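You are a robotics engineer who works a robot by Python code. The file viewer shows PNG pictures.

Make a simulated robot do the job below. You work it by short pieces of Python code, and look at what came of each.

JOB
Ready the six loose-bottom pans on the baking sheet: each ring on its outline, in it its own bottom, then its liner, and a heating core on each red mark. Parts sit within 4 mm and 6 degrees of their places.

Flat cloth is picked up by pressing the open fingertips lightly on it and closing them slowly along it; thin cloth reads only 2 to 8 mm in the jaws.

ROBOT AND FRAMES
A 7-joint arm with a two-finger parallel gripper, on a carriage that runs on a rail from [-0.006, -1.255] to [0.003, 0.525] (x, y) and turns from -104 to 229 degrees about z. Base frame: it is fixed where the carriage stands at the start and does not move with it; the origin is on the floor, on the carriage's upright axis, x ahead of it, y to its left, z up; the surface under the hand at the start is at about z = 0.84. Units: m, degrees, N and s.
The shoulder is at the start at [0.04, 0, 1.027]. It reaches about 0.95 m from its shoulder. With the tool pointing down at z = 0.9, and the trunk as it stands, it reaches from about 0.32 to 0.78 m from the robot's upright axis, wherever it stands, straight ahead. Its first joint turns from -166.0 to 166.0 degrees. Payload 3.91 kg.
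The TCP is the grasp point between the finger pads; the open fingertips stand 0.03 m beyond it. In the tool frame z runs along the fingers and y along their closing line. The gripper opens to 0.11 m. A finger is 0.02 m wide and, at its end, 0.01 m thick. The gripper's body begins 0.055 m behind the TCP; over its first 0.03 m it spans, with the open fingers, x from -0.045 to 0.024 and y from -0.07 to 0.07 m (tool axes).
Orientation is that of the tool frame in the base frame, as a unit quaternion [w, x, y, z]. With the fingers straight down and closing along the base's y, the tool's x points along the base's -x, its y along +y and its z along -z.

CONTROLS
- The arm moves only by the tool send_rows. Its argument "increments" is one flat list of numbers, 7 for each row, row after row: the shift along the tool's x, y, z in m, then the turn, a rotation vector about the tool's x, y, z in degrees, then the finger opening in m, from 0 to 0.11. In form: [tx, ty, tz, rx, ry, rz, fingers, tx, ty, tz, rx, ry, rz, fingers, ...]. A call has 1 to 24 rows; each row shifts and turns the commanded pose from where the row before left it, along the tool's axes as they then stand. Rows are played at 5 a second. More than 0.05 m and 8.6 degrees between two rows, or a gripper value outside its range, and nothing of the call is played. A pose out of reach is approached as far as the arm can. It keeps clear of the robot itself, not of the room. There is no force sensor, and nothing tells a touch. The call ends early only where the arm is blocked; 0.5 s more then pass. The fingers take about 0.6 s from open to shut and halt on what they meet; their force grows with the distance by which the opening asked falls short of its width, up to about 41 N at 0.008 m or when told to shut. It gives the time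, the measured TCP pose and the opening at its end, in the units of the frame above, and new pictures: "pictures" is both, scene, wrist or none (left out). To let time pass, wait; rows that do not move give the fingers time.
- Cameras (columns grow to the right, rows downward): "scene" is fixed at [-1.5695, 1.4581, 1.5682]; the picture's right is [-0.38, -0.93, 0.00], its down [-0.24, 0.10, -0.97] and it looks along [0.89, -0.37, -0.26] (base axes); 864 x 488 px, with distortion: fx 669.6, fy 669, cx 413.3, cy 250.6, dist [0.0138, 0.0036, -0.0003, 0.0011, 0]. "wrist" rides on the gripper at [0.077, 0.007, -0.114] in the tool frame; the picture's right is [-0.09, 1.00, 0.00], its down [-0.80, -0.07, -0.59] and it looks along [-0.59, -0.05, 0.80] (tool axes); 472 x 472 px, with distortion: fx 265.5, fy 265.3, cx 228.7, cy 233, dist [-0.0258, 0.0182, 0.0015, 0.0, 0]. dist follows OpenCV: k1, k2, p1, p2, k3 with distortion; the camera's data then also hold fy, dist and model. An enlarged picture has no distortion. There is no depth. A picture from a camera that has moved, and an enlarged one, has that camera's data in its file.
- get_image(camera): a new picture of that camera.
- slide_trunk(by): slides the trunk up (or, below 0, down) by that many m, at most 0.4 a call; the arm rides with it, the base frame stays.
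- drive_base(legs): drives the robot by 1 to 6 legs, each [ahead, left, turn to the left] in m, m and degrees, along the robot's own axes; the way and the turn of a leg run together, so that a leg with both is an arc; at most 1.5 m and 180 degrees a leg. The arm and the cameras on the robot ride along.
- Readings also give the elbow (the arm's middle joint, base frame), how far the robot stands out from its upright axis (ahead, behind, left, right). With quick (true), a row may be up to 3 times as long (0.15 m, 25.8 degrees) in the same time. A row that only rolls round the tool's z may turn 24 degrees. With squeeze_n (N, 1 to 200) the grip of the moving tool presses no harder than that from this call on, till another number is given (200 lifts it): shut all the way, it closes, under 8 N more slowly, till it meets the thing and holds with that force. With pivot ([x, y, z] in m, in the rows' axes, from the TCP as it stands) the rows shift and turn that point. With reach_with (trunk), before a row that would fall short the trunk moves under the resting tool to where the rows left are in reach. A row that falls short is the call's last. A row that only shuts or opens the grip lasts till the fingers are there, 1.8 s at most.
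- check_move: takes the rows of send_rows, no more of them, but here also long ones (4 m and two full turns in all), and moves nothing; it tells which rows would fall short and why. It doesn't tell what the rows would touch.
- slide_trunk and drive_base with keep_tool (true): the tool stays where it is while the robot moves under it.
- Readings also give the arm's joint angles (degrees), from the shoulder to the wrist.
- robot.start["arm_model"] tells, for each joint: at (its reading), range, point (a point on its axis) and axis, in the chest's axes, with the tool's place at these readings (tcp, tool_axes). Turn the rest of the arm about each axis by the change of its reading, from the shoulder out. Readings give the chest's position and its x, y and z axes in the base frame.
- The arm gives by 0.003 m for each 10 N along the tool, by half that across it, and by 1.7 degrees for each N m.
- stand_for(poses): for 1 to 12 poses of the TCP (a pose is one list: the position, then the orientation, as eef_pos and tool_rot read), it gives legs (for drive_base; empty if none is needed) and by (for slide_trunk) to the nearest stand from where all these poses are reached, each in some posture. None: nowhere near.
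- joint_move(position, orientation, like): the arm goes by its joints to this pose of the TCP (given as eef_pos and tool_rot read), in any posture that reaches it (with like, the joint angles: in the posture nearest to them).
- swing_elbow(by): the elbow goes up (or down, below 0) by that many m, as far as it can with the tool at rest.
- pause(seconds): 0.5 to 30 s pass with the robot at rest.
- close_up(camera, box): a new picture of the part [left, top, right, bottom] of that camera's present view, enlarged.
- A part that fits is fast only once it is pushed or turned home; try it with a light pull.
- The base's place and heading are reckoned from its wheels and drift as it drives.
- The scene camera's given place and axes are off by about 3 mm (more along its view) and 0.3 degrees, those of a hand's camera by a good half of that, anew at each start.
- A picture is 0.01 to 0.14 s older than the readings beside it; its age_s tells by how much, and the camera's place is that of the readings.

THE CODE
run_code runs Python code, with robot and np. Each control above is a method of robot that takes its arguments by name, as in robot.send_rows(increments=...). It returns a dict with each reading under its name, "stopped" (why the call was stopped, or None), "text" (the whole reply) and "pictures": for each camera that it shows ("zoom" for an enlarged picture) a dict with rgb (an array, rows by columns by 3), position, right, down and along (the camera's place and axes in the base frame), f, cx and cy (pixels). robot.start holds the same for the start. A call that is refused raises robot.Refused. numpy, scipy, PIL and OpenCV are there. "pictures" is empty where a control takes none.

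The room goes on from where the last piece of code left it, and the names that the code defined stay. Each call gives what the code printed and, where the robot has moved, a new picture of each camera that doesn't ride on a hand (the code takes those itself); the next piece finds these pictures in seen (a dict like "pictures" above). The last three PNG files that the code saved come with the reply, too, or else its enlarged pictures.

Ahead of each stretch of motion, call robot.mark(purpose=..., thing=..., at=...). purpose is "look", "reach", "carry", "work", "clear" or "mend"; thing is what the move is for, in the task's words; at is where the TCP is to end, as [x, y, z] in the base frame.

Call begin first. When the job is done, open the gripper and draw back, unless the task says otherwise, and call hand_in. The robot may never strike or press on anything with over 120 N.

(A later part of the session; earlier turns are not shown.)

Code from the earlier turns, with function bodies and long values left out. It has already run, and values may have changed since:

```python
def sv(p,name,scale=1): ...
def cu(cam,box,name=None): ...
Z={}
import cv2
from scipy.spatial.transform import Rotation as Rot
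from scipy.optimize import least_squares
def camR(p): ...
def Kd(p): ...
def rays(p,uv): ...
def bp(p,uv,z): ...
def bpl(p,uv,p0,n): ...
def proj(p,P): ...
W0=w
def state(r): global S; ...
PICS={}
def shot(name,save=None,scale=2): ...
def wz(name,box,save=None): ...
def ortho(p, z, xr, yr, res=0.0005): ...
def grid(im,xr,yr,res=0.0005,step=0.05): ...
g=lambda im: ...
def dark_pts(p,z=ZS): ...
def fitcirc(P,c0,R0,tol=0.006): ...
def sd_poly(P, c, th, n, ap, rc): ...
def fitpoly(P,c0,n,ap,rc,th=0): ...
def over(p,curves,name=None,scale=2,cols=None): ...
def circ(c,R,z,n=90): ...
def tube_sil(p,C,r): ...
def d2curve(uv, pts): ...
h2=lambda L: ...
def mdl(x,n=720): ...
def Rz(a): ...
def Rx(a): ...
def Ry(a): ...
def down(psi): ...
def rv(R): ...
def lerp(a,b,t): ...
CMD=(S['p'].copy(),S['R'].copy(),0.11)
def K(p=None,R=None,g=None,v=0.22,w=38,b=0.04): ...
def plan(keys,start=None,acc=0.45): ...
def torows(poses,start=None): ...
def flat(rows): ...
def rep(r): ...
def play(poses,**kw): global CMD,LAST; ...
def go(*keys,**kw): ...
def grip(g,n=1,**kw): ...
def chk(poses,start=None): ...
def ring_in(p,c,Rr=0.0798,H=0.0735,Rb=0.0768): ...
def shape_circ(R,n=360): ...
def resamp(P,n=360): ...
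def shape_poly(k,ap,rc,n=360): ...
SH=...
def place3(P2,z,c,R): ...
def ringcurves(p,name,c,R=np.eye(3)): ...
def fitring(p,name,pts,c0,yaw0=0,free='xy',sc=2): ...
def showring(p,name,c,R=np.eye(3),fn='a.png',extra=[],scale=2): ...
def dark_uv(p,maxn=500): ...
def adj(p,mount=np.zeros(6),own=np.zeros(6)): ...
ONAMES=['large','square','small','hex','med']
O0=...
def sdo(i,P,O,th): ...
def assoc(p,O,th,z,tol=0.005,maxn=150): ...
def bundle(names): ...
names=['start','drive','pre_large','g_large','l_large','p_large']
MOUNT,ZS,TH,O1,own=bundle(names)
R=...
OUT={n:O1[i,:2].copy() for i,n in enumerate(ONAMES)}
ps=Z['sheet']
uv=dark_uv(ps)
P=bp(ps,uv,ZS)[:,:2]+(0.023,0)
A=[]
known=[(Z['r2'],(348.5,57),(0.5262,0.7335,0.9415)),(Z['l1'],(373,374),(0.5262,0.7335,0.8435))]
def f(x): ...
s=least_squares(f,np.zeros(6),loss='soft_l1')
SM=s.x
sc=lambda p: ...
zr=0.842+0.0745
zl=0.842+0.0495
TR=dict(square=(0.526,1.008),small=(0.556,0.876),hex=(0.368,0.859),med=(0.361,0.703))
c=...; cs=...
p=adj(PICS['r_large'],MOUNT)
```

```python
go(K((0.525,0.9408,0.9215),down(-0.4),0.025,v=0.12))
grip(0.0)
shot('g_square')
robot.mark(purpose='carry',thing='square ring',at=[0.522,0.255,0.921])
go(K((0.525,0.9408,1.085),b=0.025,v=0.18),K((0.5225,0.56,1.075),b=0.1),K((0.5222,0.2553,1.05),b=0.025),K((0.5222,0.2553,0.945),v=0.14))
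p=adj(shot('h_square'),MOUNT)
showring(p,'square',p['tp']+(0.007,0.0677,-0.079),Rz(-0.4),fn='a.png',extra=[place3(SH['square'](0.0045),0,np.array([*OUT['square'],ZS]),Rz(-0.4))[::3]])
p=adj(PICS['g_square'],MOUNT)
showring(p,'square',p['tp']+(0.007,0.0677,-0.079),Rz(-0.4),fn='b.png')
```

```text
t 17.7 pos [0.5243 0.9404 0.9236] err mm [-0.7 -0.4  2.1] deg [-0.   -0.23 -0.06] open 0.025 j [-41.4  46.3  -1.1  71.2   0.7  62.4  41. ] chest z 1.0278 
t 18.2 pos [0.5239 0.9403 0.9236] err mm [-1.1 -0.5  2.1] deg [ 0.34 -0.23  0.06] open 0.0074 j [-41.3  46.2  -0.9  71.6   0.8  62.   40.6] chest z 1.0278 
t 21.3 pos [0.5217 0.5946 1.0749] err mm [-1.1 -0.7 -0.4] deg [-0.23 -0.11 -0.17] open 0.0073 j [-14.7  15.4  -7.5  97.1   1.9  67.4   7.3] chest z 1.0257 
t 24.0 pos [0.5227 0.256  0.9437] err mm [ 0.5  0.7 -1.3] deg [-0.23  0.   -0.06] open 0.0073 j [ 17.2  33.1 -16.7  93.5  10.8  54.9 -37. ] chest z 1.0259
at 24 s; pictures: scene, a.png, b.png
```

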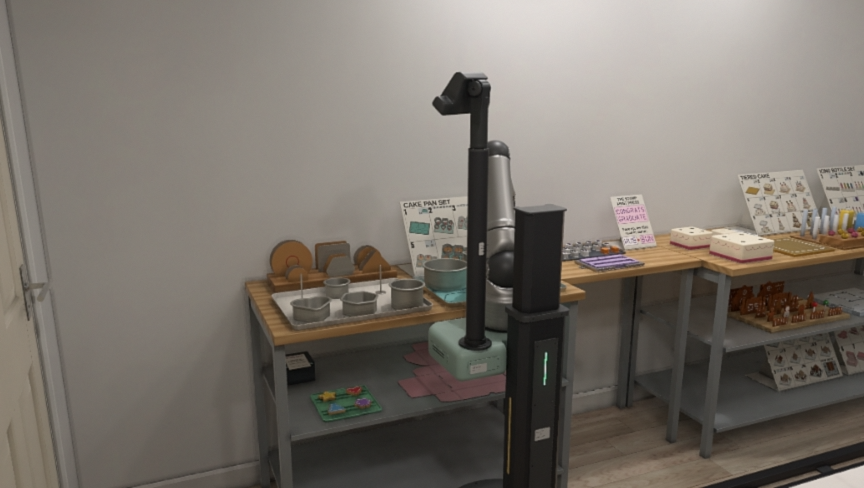

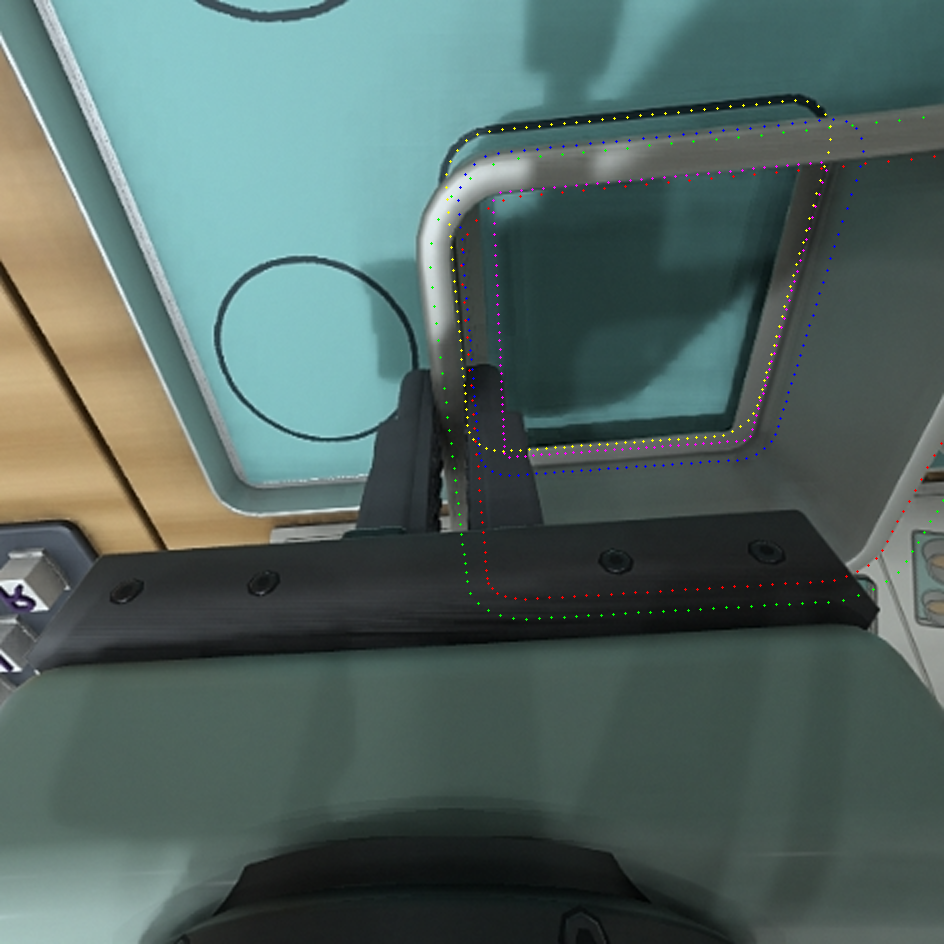

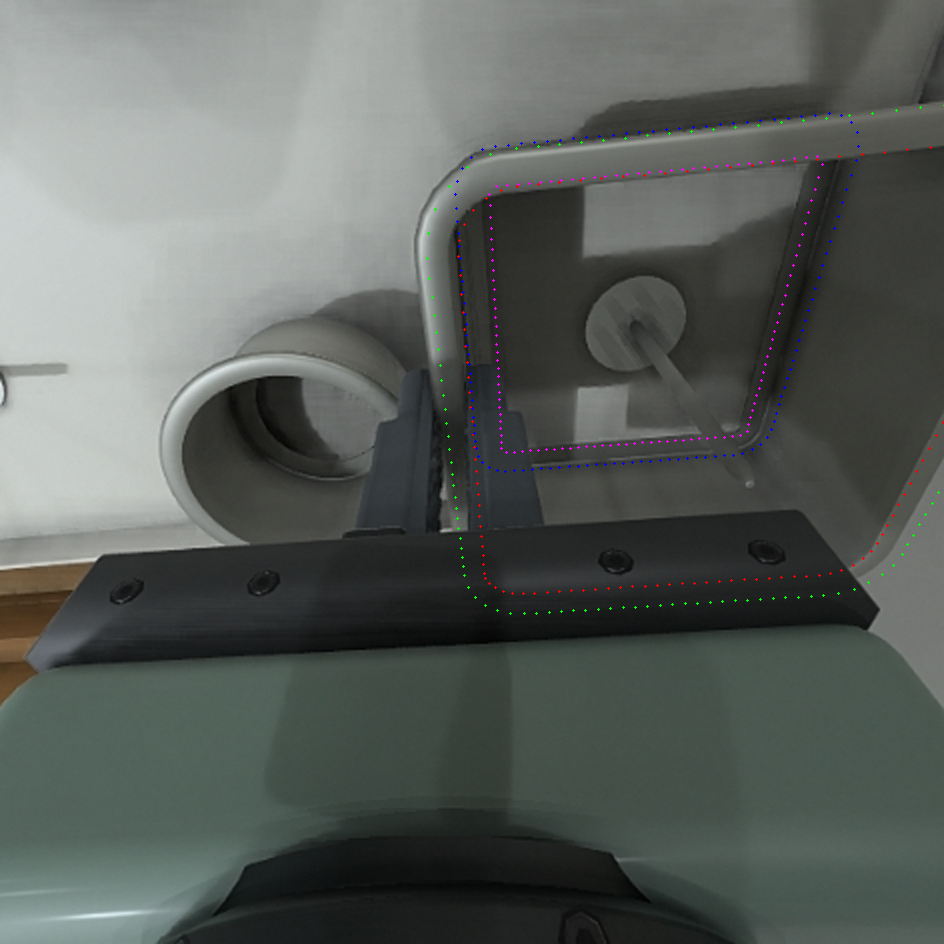

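```python
def register(p,tol=0.005):
    a=assoc(p,O1,TH,ZS,tol)
    def f(o):
        q=adj(p,np.zeros(6),o); return np.concatenate([o[:3]/0.6,o[3:]/0.18]+[sdo(i,bp(q,uv,ZS)[:,:2],O1,TH)/0.0008/np.sqrt(10) for i,uv in a])
    s=least_squares(f,np.zeros(6),loss='soft_l1'); print('reg',[ONAMES[i] for i,_ in a],s.x.round(2)); return adj(p,np.zeros(6),s.x)
p=register(adj(PICS['h_square'],MOUNT))
c,R=fitring(p,'square',dict(ro=[(417,250),(428,350),(470,160),(600,140),(800,120),(900,110),(900,515)],ri=[(452,250),(490,197),(640,177),(800,162)],li=[(798,170),(765,290),(735,420),(600,441)]),p['tp']+(0.007,0.0677,-0.081),-0.4,free='xyzabw')
top=c+R@[0,0,0.074]; print('top centre - outline',top[:2]-OUT['square'],'bottom z',c[2])
showring(p,'square',c,R,fn='a.png')
```

```text
reg ['square', 'small', 'med'] [ 0.1   0.42  0.2   0.11 -0.08  0.04]
square fit [ 0.5264  0.3172  0.8642 -3.5278  1.4127 -0.7789] res [-0.3 -0.3 -1.1 -0.3 -0.4  0.1  0.4  0.8  0.9  0.2  0.5  0.2  0.1 -2.6 -0. ]
top centre - outline [-0.0001 -0.0005] bottom z 0.8642237419696505
at 24 s; pictures: a.png
```

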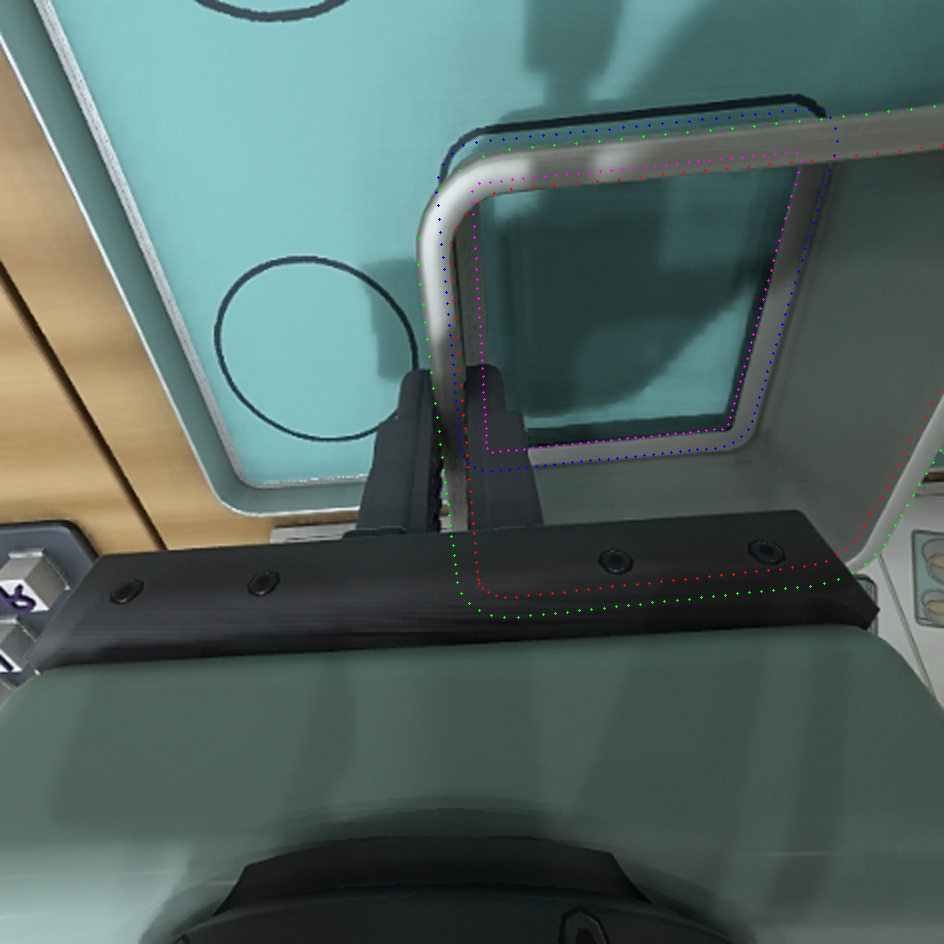

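```python
def K(p=None,R=None,g=None,v=0.245,w=41,b=0.04): return dict(p=p,R=R,g=g,v=v,w=w,b=b)
go(K((0.5225,0.2558,0.9235),v=0.05))
robot.mark(purpose='clear',thing='square ring',at=[0.5225,0.256,1.0])
grip(0.03)
shot('r_square')
p=adj(PICS['g_square'],MOUNT)
c,R=fitring(p,'small',dict(ro=[(160,440),(200,373),(280,352),(360,370),(190,515)],ri=[(183,450),(220,395),(290,377),(360,395),(215,520)],li=[(290,378),(277,405),(300,445),(345,459)]),(0.557,0.877,0.842))
robot.mark(purpose='reach',thing='small round ring',at=[0.557,0.836,0.9])
go(K((0.5225,0.2558,1.005),b=0.04),K((0.557,0.8355,1.0),down(0),b=0.05),K((0.557,0.8355,0.945)))
p=adj(shot('pre_small'),MOUNT)
showring(p,'small',c,fn='a.png')
p=register(adj(PICS['r_square'],MOUNT)); showring(p,'square',(*OUT['square'],ZS),Rz(-0.42),fn='b.png')
```

```text
t 25.0 pos [0.5216 0.2537 0.9241] err mm [-0.9 -2.1  0.6] deg [ 0.34 -0.   -0.17] open 0.0073 j [ 18.   34.7 -16.   94.3  11.8  52.8 -37.8] chest z 1.026 
t 25.5 pos [0.5214 0.2559 0.9229] err mm [-1.1  0.1 -0.6] deg [ 0.    0.23 -0.17] open 0.0301 j [ 17.6  34.8 -16.2  94.4  11.4  52.6 -37.4] chest z 1.0259 
small fit [0.5545 0.8814 0.842  0.     0.     0.    ] res [-1.6 -0.5 -0.1 -1.8 -1.8 -1.5  2.6  0.9 -1.9 -4.6 12.5  8.3  2.9 -0.2]
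t 29.4 pos [0.5563 0.8344 0.9456] err mm [-0.7 -1.1  0.6] deg [ 0.    0.   -0.23] open 0.0301 j [-34.8  39.6  -5.8  80.3   4.3  60.4  28.5] chest z 1.0256 
reg ['square', 'small', 'med'] [-0.    0.33 -0.11  0.13 -0.01 -0.06]
at 30 s; pictures: scene, a.png, b.png
```

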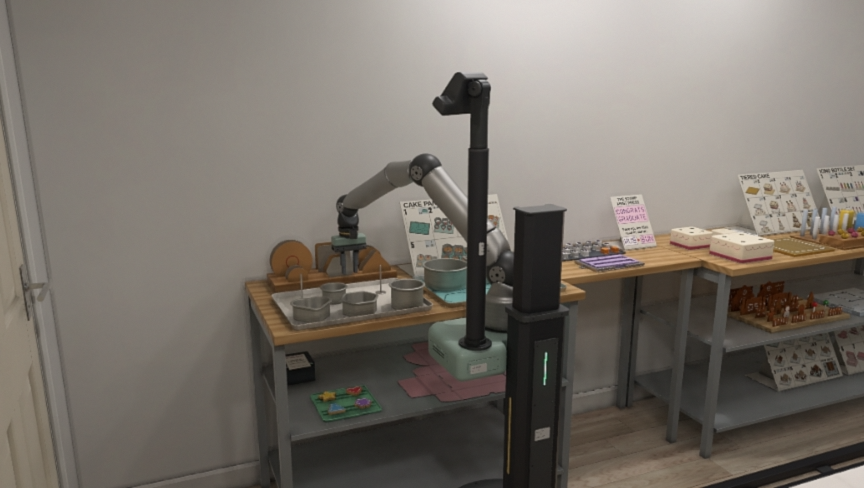

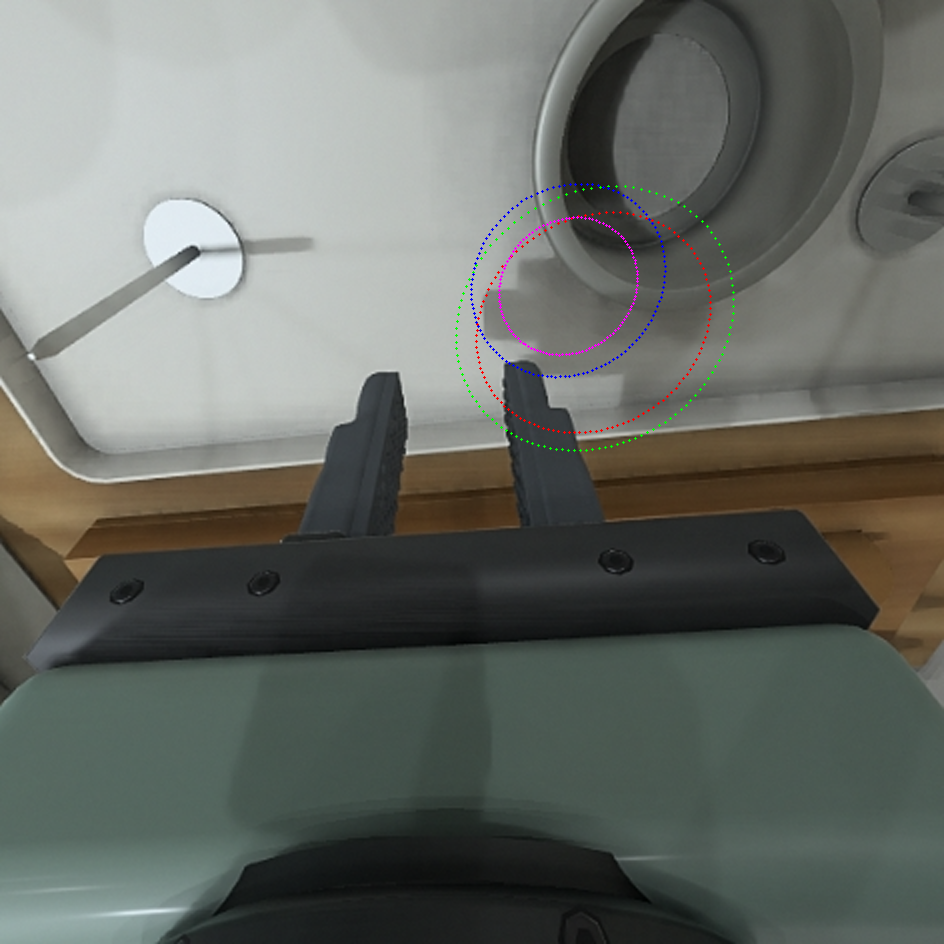

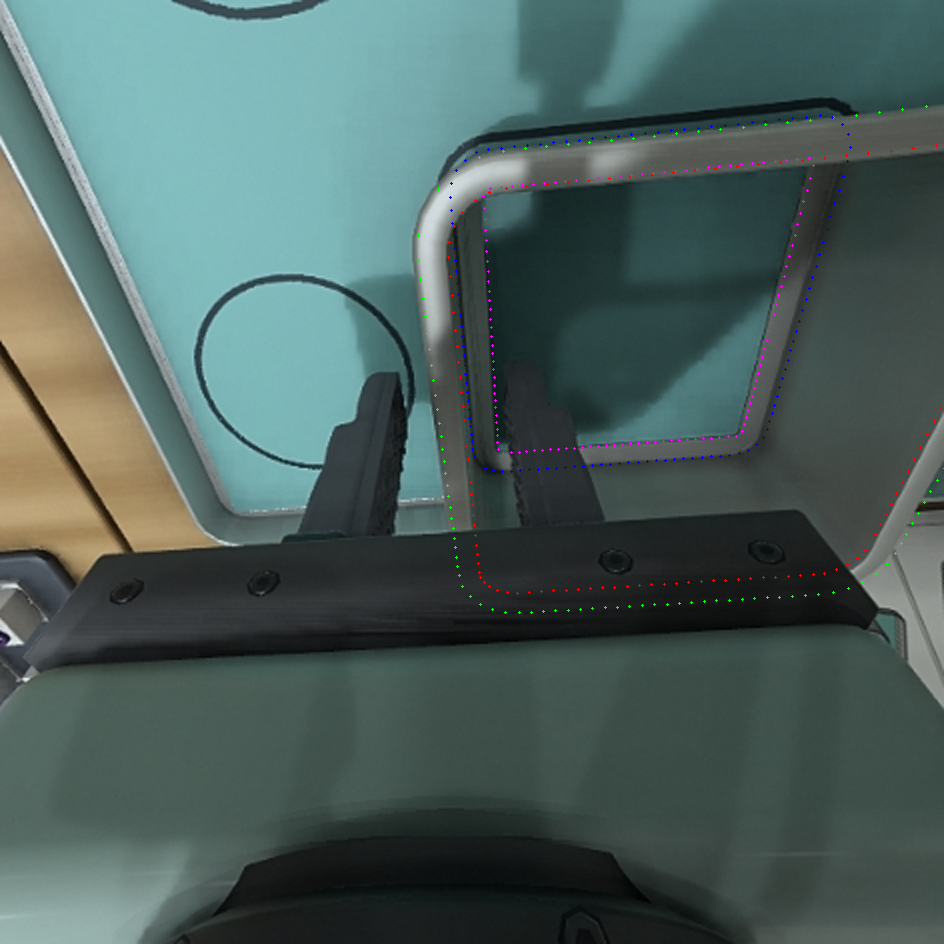

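```python
p=adj(PICS['pre_small'],MOUNT)
c,R=fitring(p,'small',dict(ro=[(533,170),(550,75),(590,8),(560,258),(670,305),(780,270),(860,165),(883,40)],ri=[(560,165),(575,92),(620,20),(590,258),(680,289),(780,235),(840,135),(852,40)],li=[(660,33),(715,55),(729,115),(700,185),(650,217)]),(0.5,0.915,0.842),free='xyz')
showring(p,'small',c,fn='a.png')
print('core1',bp(p,h2([(193,250)]),0.8435),bp(p,h2([(31,356)]),0.9415),'core2',bp(p,h2([(915,197)]),0.8435))
p=adj(PICS['pre_square'],MOUNT); print('core2 before',bp(p,h2([(603,286)]),0.8435),bp(p,h2([(673,385)]),0.9415))
cu('scene',[262,235,402,335],'b.png')
```

```text
small fit [0.502  0.9081 0.8414 0.     0.     0.    ] res [-0.3 -0.8 -0.1 -0.3  2.7 -1.6 -0.6  0.5  0.9  0.8  0.6 -0.4 -0.5  0.4  0.4 -2.9  0.3  0.   1.1  0.9  0.9]
core1 [[0.5243 0.7355 0.8435]] [[0.5241 0.7361 0.9415]] core2 [[0.5308 1.0087 0.8435]]
core2 before [[0.5293 1.0076 0.8435]] [[0.5294 1.0078 0.9415]]
at 30 s; pictures: a.png, b.png
```

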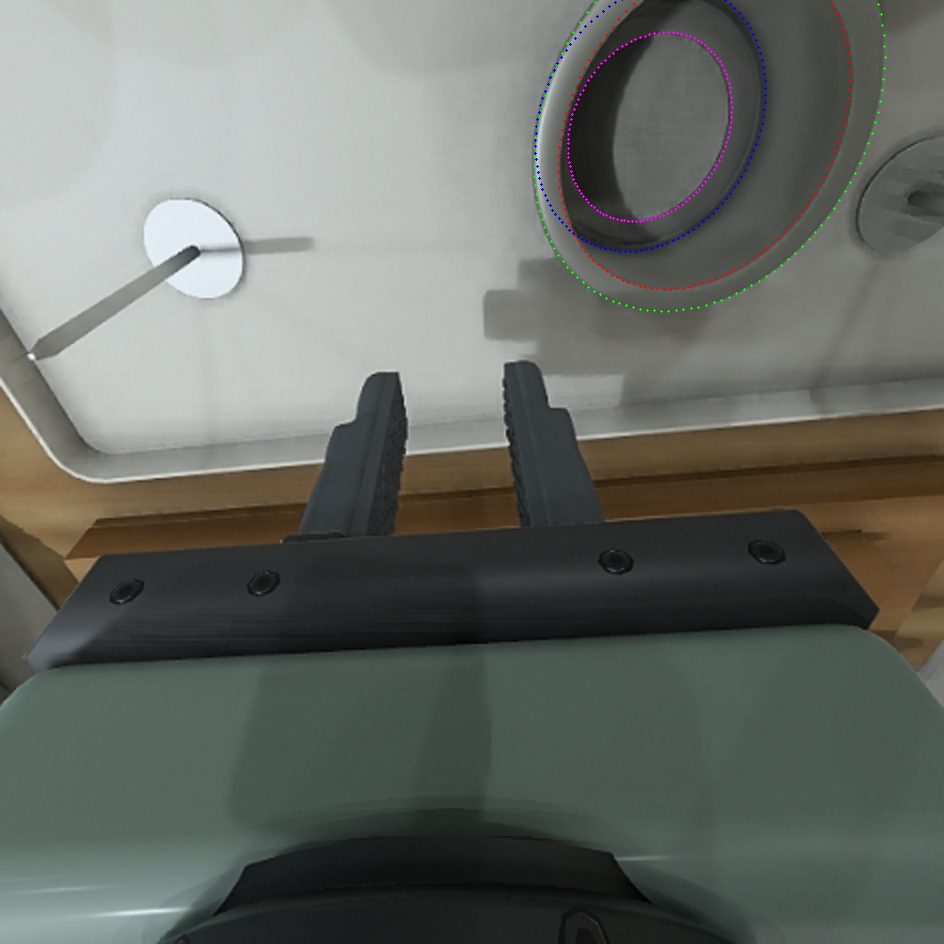

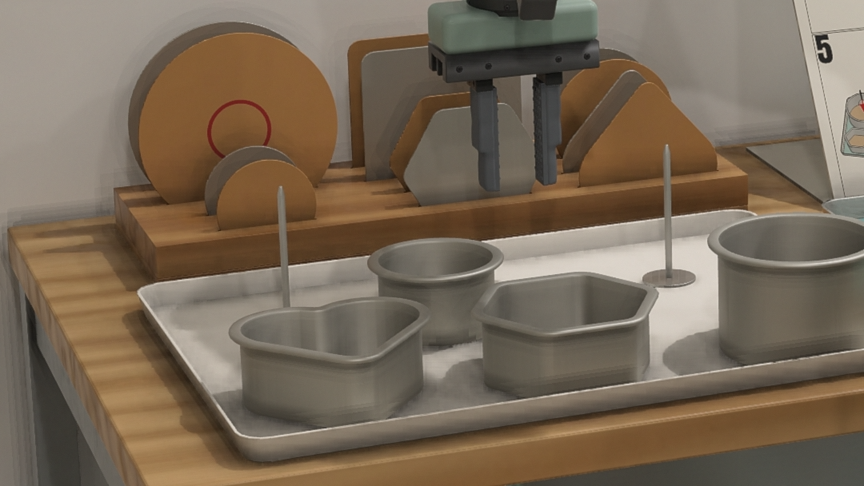

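```python
robot.mark(purpose='reach',thing='small round ring',at=[0.502,0.868,0.9])
go(K((0.5025,0.8685,0.945),b=0.015),K((0.5025,0.8685,0.899),v=0.1))
grip(0.0); shot('g_small')
robot.mark(purpose='carry',thing='small round ring',at=[0.539,0.152,0.899])
go(K((0.5025,0.862,1.025),b=0.05),K((0.5398,0.1525,1.015),b=0.03),K((0.5398,0.1525,0.915)))
p=register(adj(shot('h_small'),MOUNT))
showring(p,'small',p['tp']+(0,0.04,-0.057),fn='a.png',extra=[circ(O1[2],O1[2,2],ZS)])
```

```text
t 31.0 pos [0.5025 0.8647 0.9231] err mm [ 0.  -3.8 24.1] deg [ 1.72 -0.34 -0.23] open 0.0294 j [-39.3  37.2  -4.4  89.    4.9  52.9  33.1] chest z 1.0272 
t 31.9 pos [0.5009 0.8676 0.8975] err mm [-1.6 -0.9 -1.5] deg [-0.23  0.   -0.11] open 0.0 j [-40.4  39.2  -5.   89.2   3.9  51.9  34.3] chest z 1.0261 
t 36.6 pos [0.5386 0.152  0.9135] err mm [-1.2 -0.5 -1.5] deg [ 0.    0.   -0.11] open 0.0 j [ 25.7  45.5 -18.5  77.   15.2  59.9 -46.4] chest z 1.0266 
reg ['square', 'small'] [ 0.43  1.04  0.11  0.28 -0.14  0.05]
at 37 s; pictures: scene, a.png
```

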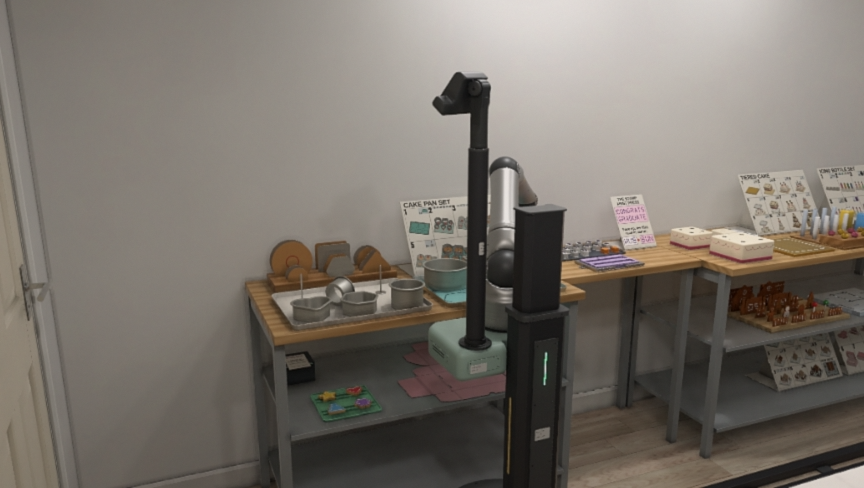

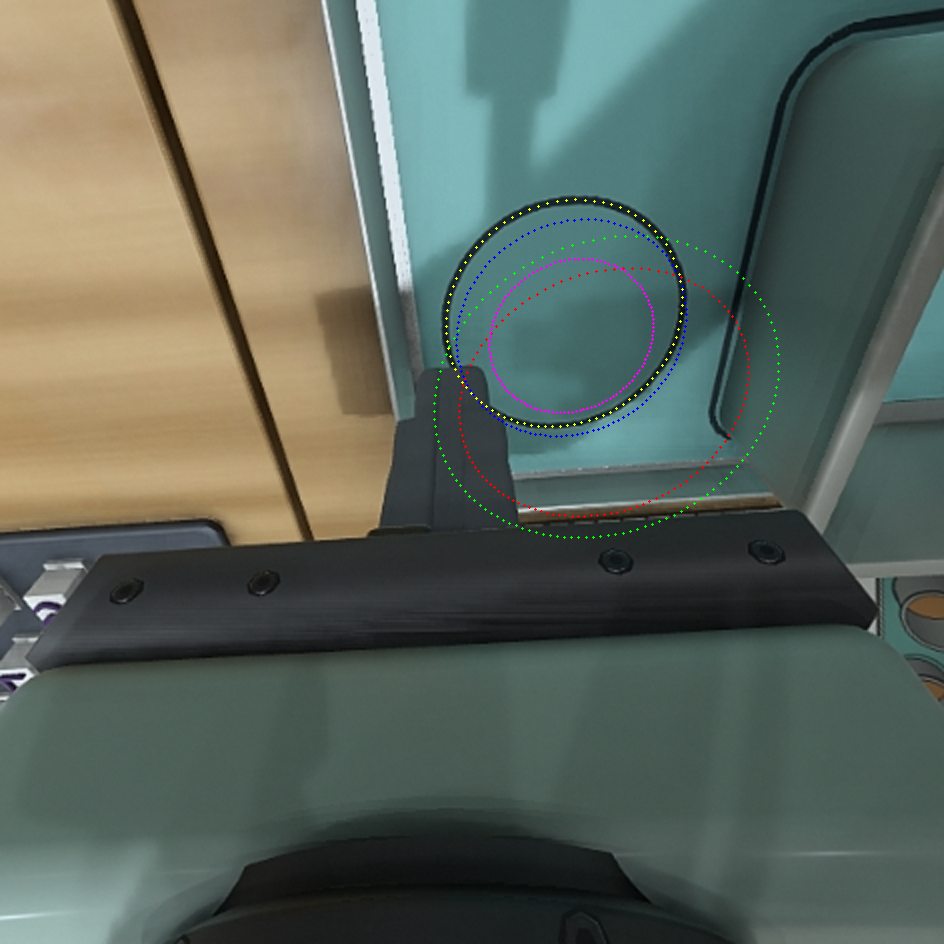

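```python
p=adj(PICS['g_small'],MOUNT)
showring(p,'small',(0.502,0.9081,0.8414),fn='a.png')
Z['m1']=cu('scene',[285,255,395,330],'b.png')
print(LAST['text'])
```

```text
time: 36.6
eef_pos: [0.5386, 0.152, 0.9135]
tool_rot: [0.0, 0.001, 1.0, 0.0]
opening: 0.0
joint angles: [25.7, 45.5, -18.5, 77.0, 15.2, 59.9, -46.4]
elbow: [0.3025, 0.3806, 1.267]
joints allow a turn about the tool's z of: [240.0, -160.0]
trunk travel left (down, up): [-0.472, 0.118]
robot x, y, heading: [0.0003, 0.5227, 0.2]
stands out: [0.592, 0.209, 0.277, 1.989]
chest position: [0.0026, 0.5226, 1.0266]
chest axes: [[1.0, 0.0015, 0.0], [-0.0015, 1.0, 0.0], [0.0, 0.0, 1.0]]
at 37 s; pictures: a.png, b.png
```

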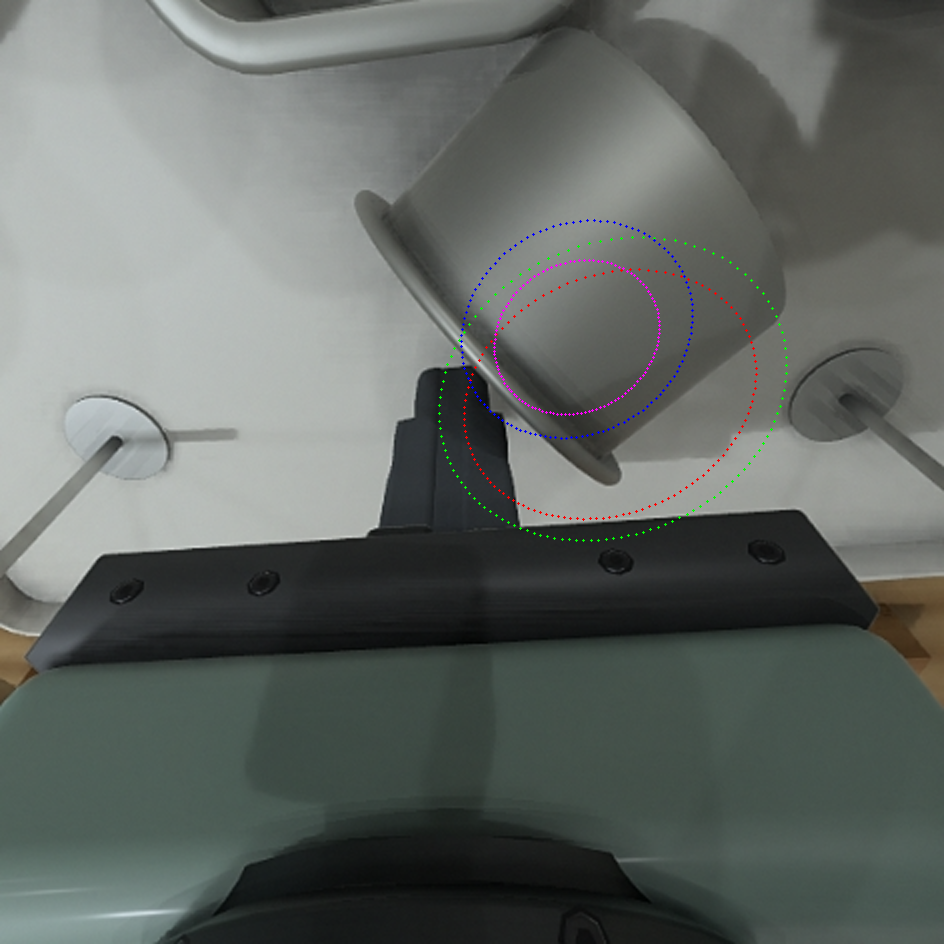

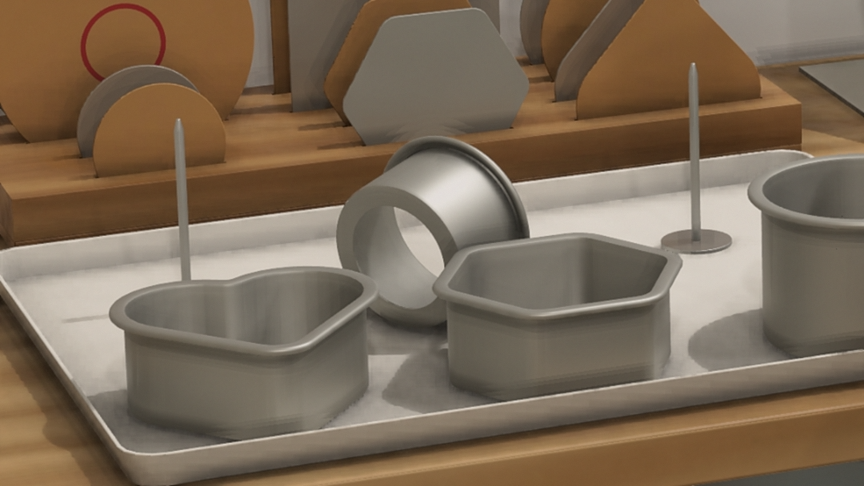

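```python
st=(np.array([0.557,0.8355,0.945]),down(0),0.03)
pl=plan([K((0.5025,0.8685,0.945),b=0.015),K((0.5025,0.8685,0.899),v=0.1)],st)
print(np.array([q[0] for q in pl])); print(np.array(torows(pl,st)))
q=sc(cu('scene',[262,235,402,335]))
print('before (scene)',bp(q,[(368,260),(503,254),(435,238),(435,279)],0.8915).mean(0))
q=sc(cu('scene',[255,225,445,340])); 
print('core',bp(sc(Z['m1']),[(179,119),(693,63)],0.9415))
Z['m2']=cu('scene',[318,270,362,305],'a.png')
sv(PICS['g_square'],'b.png',2)
```

```text
[[0.5446 0.843  0.945 ]
 [0.5178 0.8592 0.945 ]
 [0.5025 0.8685 0.9301]
 [0.5025 0.8685 0.9105]
 [0.5025 0.8685 0.899 ]]
[[0.0124 0.0075 0.     0.     0.     0.     0.03  ]
 [0.0268 0.0162 0.     0.     0.     0.     0.03  ]
 [0.0153 0.0093 0.0149 0.     0.     0.     0.03  ]
 [0.     0.     0.0195 0.     0.     0.     0.03  ]
 [0.     0.     0.0115 0.     0.     0.     0.03  ]]
before (scene) [0.49   0.9133 0.8915]
core [[0.5314 1.0073 0.9415]
 [0.5264 0.7335 0.9415]]
at 37 s; pictures: a.png, b.png
```

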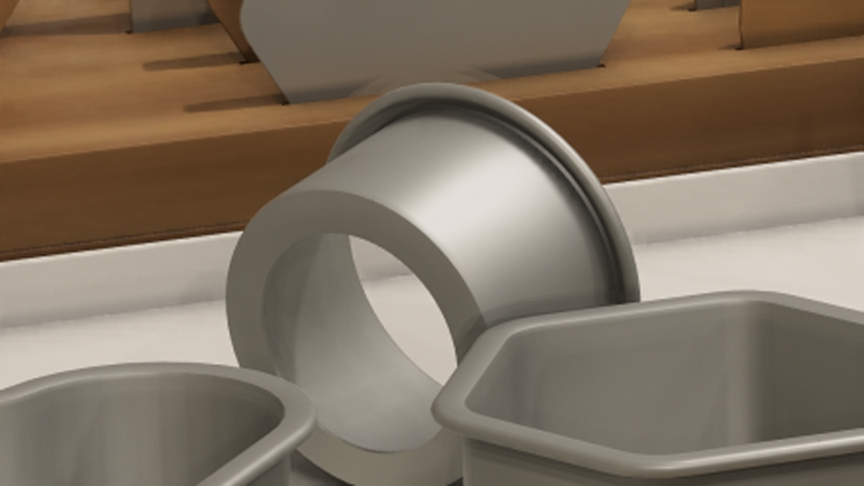

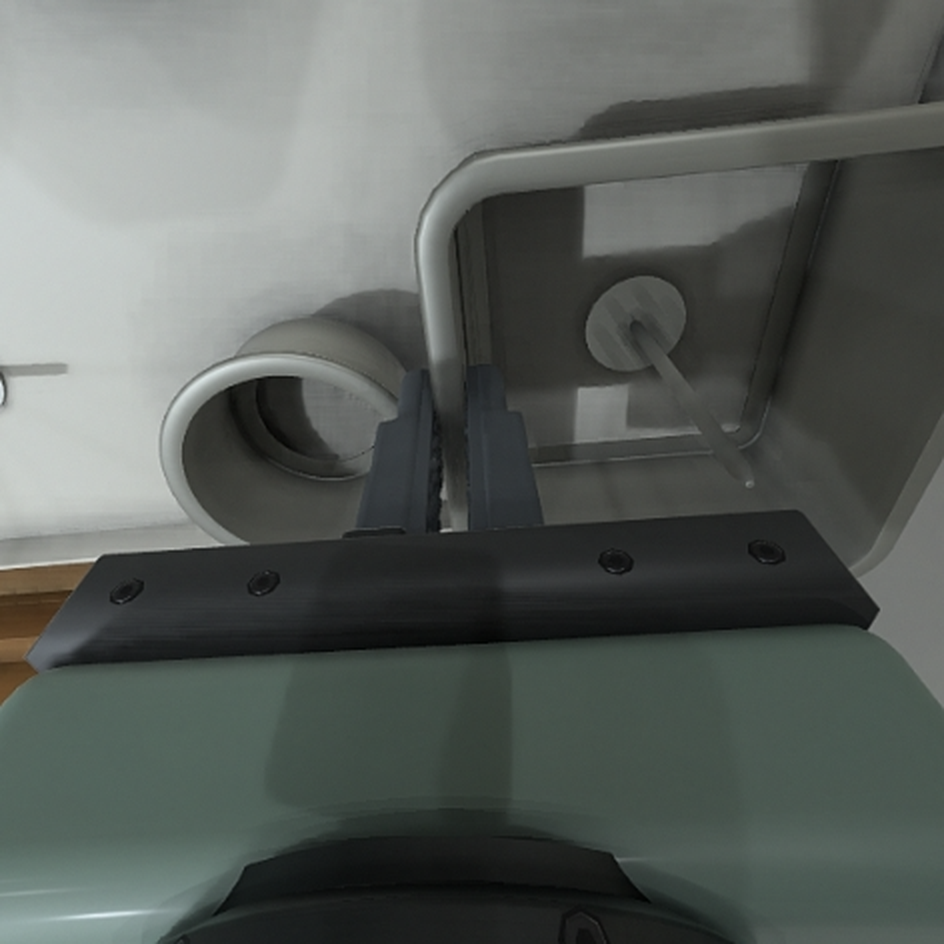

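```python
def lying(x):
    # x: rim centre x,y,z ; azimuth and elevation of the axis (bottom->top)
    az,el=np.radians(x[3:5]); a=np.array([np.cos(az)*np.cos(el),np.sin(az)*np.cos(el),np.sin(el)])
    u=np.cross([0,0,1],a); u/=np.linalg.norm(u); R=np.c_[u,np.cross(a,u),a]
    return x[:3]-a*0.0485,R
def fitlying(views,x0):
    sca=np.array([1e-3]*3+[1,1])
    def f(u):
        x=x0+(u-10)*sca; c,R=lying(x); r=[[(x[2]-0.8872)/0.001,(x[4]-7.3)/1]]
        for p,pts,s_,wt in views:
            cv=ringcurves(p,'small',c,R); cv['li']=place3(SH['small'](-0.010),0,c,R)
            r+=[wt*d2curve(proj(p,cv[k]),(np.array(v,float)+0.5)/s_-0.5) for k,v in pts.items()]
        return np.concatenate(r)
    s=least_squares(f,np.full(5,10.),loss='soft_l1',diff_step=1e-3); x=x0+(s.x-10)*sca; print(x,s.fun.round(1)); return x
v1=(sc(Z['m2']),dict(ro=[(329,158),(365,108),(435,82),(520,103),(595,180),(638,290)],bo=[(226,295),(250,220),(320,190),(410,215),(470,295),(240,365),(345,483)],li=[(262,305),(290,250),(335,233),(410,265),(450,340),(380,451)]),1,0.3)
v2=(adj(PICS['g_small'],MOUNT),dict(ro=[(354,203),(366,189),(375,252),(440,335),(545,441),(612,486),(621,468)],bo=[(570,29),(640,66),(720,150),(775,250),(785,305)]),2,1)
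x0=np.array([0.497,0.895,0.8872,-45,7.3])
xa=fitlying([v1],x0); xb=fitlying([v2],x0); xc=fitlying([v1,v2],x0)
showring(v1[0],'small',*lying(xc),fn='a.png',scale=1); showring(v2[0],'small',*lying(xc),fn='b.png')
def play(poses,tol=0.005,**kw):
    global CMD,LAST
    n=len(poses); m=int(np.ceil(n/24)); sz=int(np.ceil(n/m))
    for i in range(0,n,sz):
        ch=poses[i:i+sz]; r=robot.send_rows(increments=flat(torows(ch)),**kw); CMD=ch[-1]; LAST=r; rep(r)
        if r['stopped']:
            print(r['text']); raise RuntimeError('stopped')
        if np.linalg.norm(S['p']-CMD[0])>tol: raise RuntimeError('tracking error')
    return r
def held(lo,hi):
    if not lo<=S['open']<=hi: raise RuntimeError('grip reads %.4f'%S['open'])
```

```text
[  0.481    0.8791   0.887  -52.202    7.7169] [-0.2  0.4  0.4  0.   0.2  0.7 -1.1 -0.8 -0.7 -0.5 -0.7  1.6 -0.7 -0.6  0.1  0.2 -1.  -0.1  0.9 -0.9 -0.2]
[  0.4792   0.8792   0.8875 -52.3864   8.8167] [ 0.3  1.5  0.4  1.   0.   0.3 -1.4  0.6  0.1  0.6  0.2 -0.4  0.4 -0.2]
[  0.4792   0.8793   0.8876 -52.5397   8.3058] [ 0.4  1.   0.7  0.2  0.2  0.7 -1.2 -1.1 -0.4 -0.1 -0.1  2.2 -0.4 -0.2  0.1  0.5 -0.6  0.4  1.4 -0.8 -0.5  0.8  0.9  0.  -0.2 -2.3  0.1  0.4  0.8  0.3 -0.5
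  0.5  0.6]
at 37 s; pictures: a.png, b.png
```

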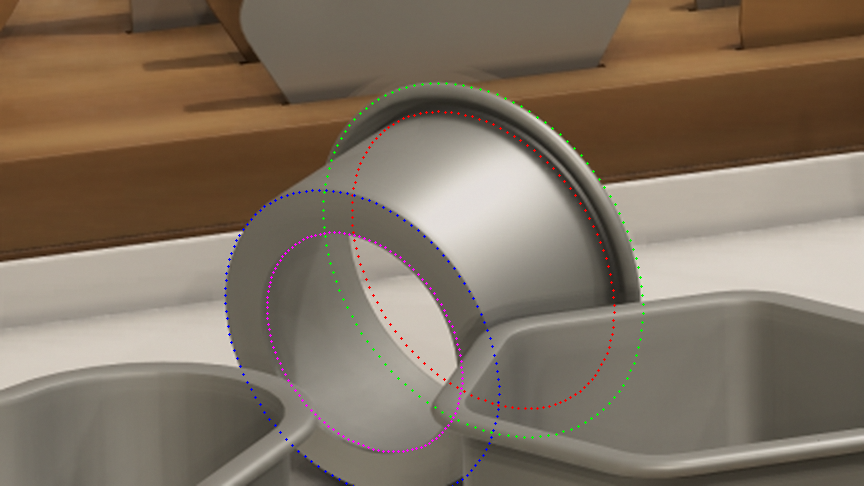

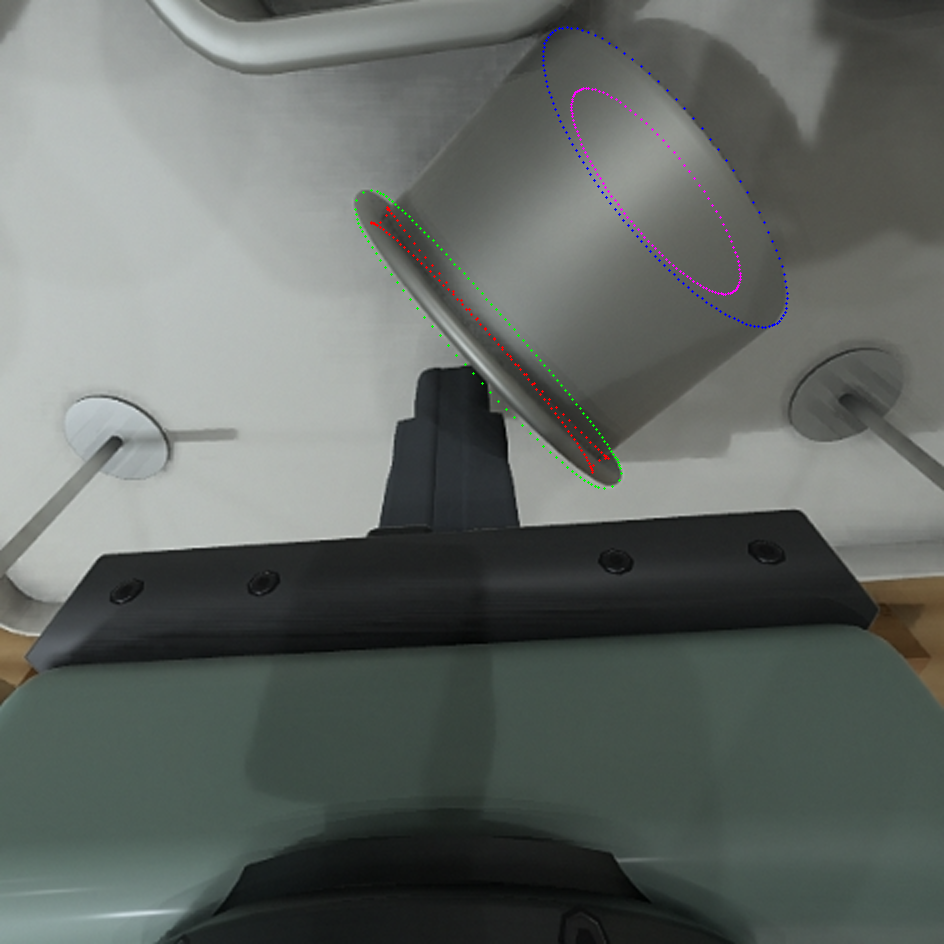

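```python
def uv_(a): return np.array([np.cos(np.radians(a)),np.sin(np.radians(a))])
hexc=np.array([0.366,0.860]); pp=hexc+0.0528*uv_(-60)
robot.mark(purpose='reach',thing='hexagon ring',at=[*pp,0.899])
go(K((0.535,0.16,1.0),g=0.005,b=0.05),K((pp[0],pp[1]-0.02,0.995),down(30),0.03,b=0.05),K((*pp,0.95)))
p=adj(shot('pre_hex'),MOUNT)
cv=ringcurves(p,'small',*lying(xc)); cm=ringcurves(p,'med',np.array([0.358,0.703,0.842]))
showring(p,'hex',(*hexc,0.842),fn='a.png',extra=[cv['ro'][::3],cm['ro'][::3]])
```

```text
t 40.7 pos [0.3916 0.8119 0.9481] err mm [-0.8 -2.4 -1.9] deg [ 0.08  0.14 -0.34] open 0.0292 j [-36.   19.8   4.2 113.1  -1.7  47.2  11.5] chest z 1.0255
at 41 s; pictures: scene, a.png
```

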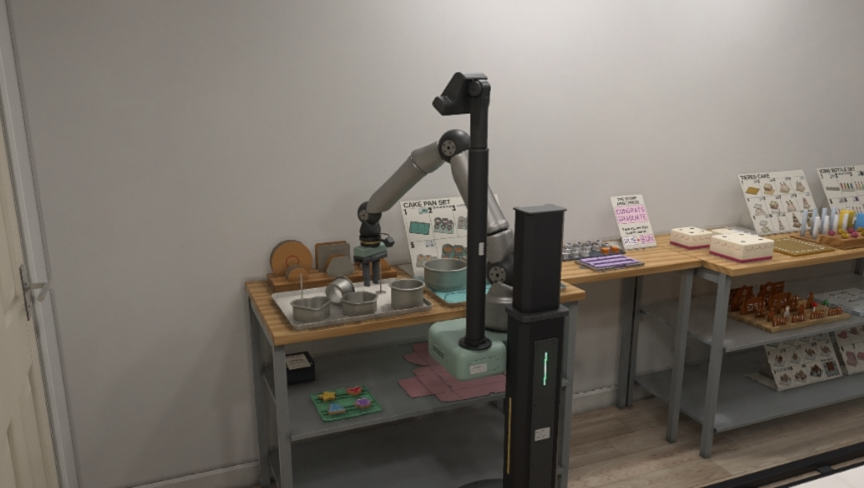

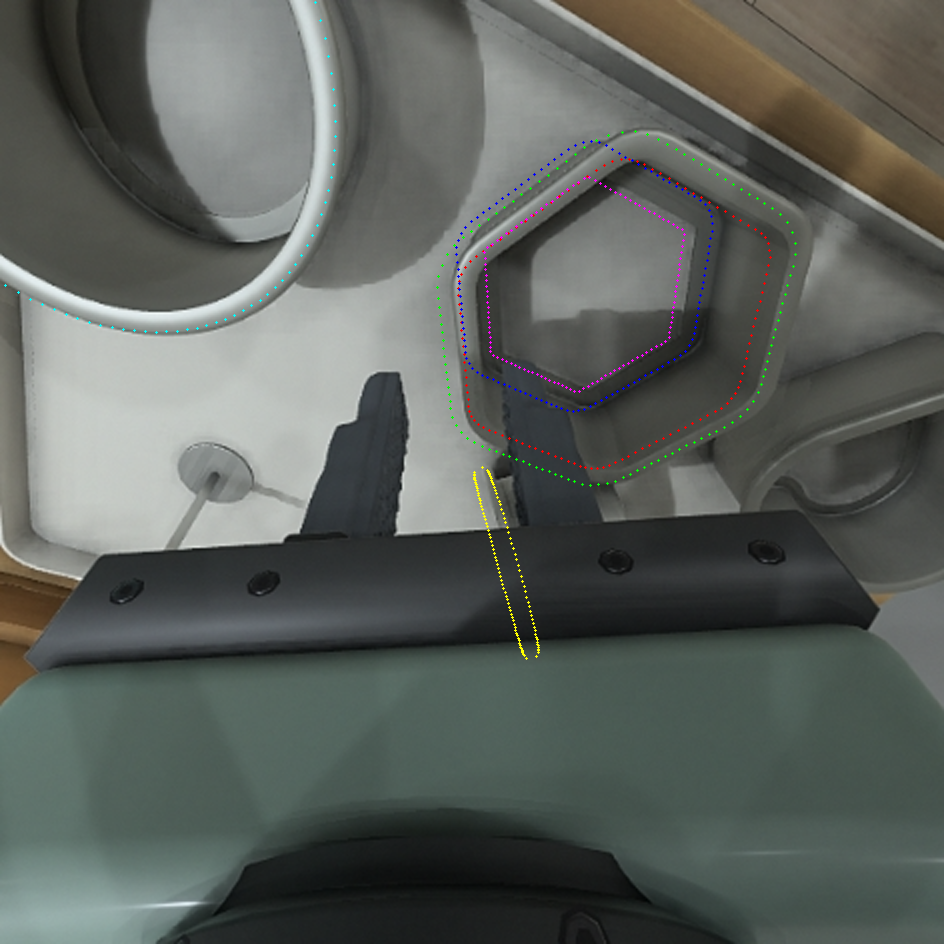

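```python
p=adj(PICS['pre_hex'],MOUNT)
ch,Rh=fitring(p,'hex',dict(ro=[(453,300),(460,385),(540,193),(650,127),(740,172),(813,235),(795,335),(690,450),(610,484)],ri=[(478,275),(560,210),(635,161),(740,212),(785,260)],li=[(650,202),(688,228),(685,290),(640,362),(560,382)]),(0.364,0.864,0.842),free='xyzw')
cmed,_=fitring(p,'med',dict(ro=[(322,20),(339,130),(315,245),(250,315),(160,335),(60,315)],ri=[(296,15),(316,130),(290,240),(160,311),(60,290)],li=[(295,200),(245,217),(190,203),(110,130),(80,40)]),(0.358,0.703,0.842),free='xyz')
p2=adj(shot('pre_hex2'),MOUNT)
showring(p2,'hex',ch,Rh,fn='a.png',extra=[ringcurves(p,'med',cmed)['ro'][::3]])
```

```text
hex fit [ 0.3635  0.8643  0.843   0.      0.     -2.5035] res [-1.2  0.1  0.5 -1.1 -1.5 -0.7 -2.4  0.6  0.5  0.5  1.1  0.4  0.9  1.8 -0.2  0.5  1.7  0.3 -0.7]
med fit [0.3596 0.7049 0.8389 0.     0.     0.    ] res [ 1.6  2.   1.4  0.2 -0.1 -2.2 -2.4 -0.8 -0.1  0.1 -2.7 -1.   1.1  2.8  1.5  0.9]
at 41 s; pictures: a.png
```

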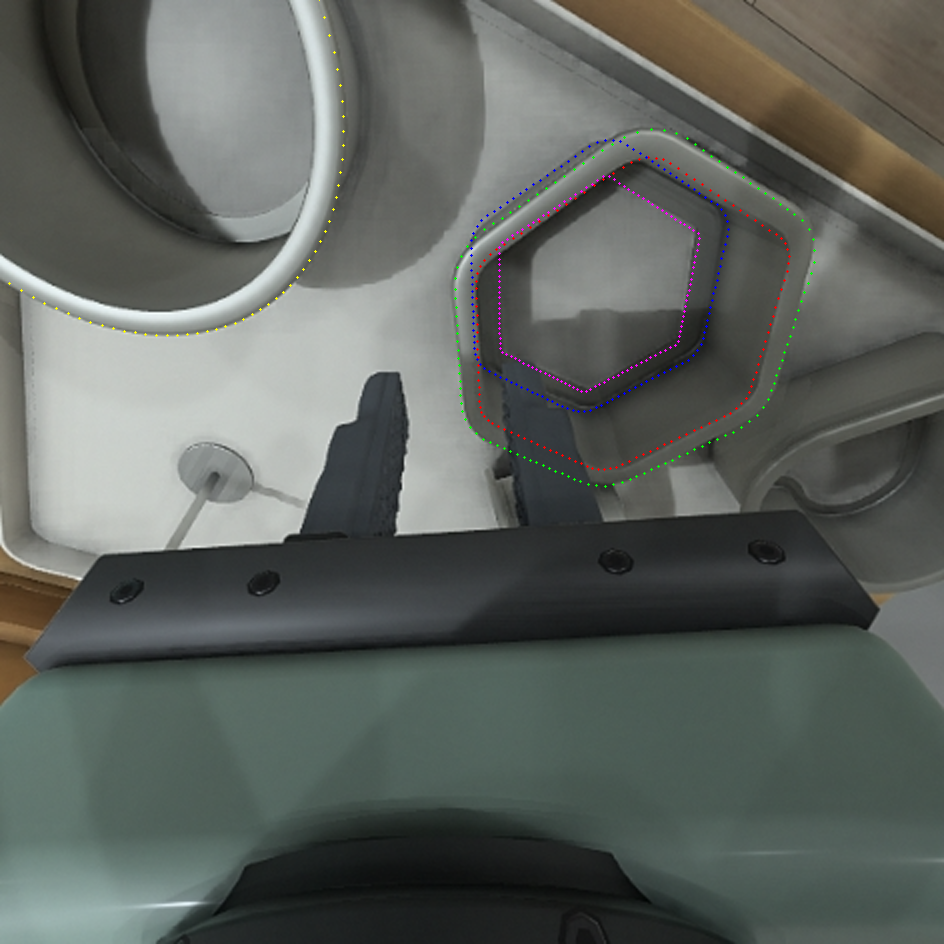

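```python
pp=ch[:2]+0.0525*uv_(-62.5)+(0.0005,0.001)
go(K((*pp,0.935),down(27.5),b=0.008,v=0.1),K((*pp,0.8995),v=0.08))
grip(0.0); held(0.004,0.012); shot('g_hex')
tp=OUT['hex']+0.052*uv_(-60.4)+(0.0008,0.001)
robot.mark(purpose='carry',thing='hexagon ring',at=[*tp,0.8995])
go(K((pp[0]-0.006,pp[1],0.915),b=0.01,v=0.08),K((pp[0]-0.006,pp[1],1.005),b=0.025),K((*tp,0.995),down(29.6),b=0.06),K((*tp,0.915)))
held(0.004,0.012)
p=register(adj(shot('h_hex'),MOUNT))
showring(p,'hex',np.r_[p['tp'][:2]-0.052*uv_(-60.4),p['tp'][2]-0.057],Rz(-0.4),fn='a.png',extra=[place3(SH['hex'](0.005),0,np.array([*OUT['hex'],ZS]),Rz(-0.42))[::3]])
Z['m3']=cu('scene',[300,260,390,315],'b.png')
```

```text
t 42.0 pos [0.388  0.8178 0.8982] err mm [-0.3 -0.9 -1.3] deg [0.08 0.14 0.04] open 0.0292 j [-37.2  24.8   3.8 115.3  -2.2  40.   14.9] chest z 1.0255 
t 42.6 pos [0.3878 0.8179 0.8985] err mm [-0.5 -0.8 -1. ] deg [0.17 0.28 0.04] open 0.0069 j [-37.   24.8   3.9 115.3  -2.   40.1  14.6] chest z 1.0255 
t 45.9 pos [0.3896 0.4586 0.9139] err mm [ 0.  -1.7 -1.1] deg [-0.17  0.19  0.2 ] open 0.0068 j [ -3.7  12.  -15.4 133.    5.2  35.6 -45.1] chest z 1.0255 
reg ['large', 'hex'] [ 0.34 -0.39 -0.08 -0.12 -0.06 -0.09]
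at 46 s; pictures: scene, a.png, b.png
```

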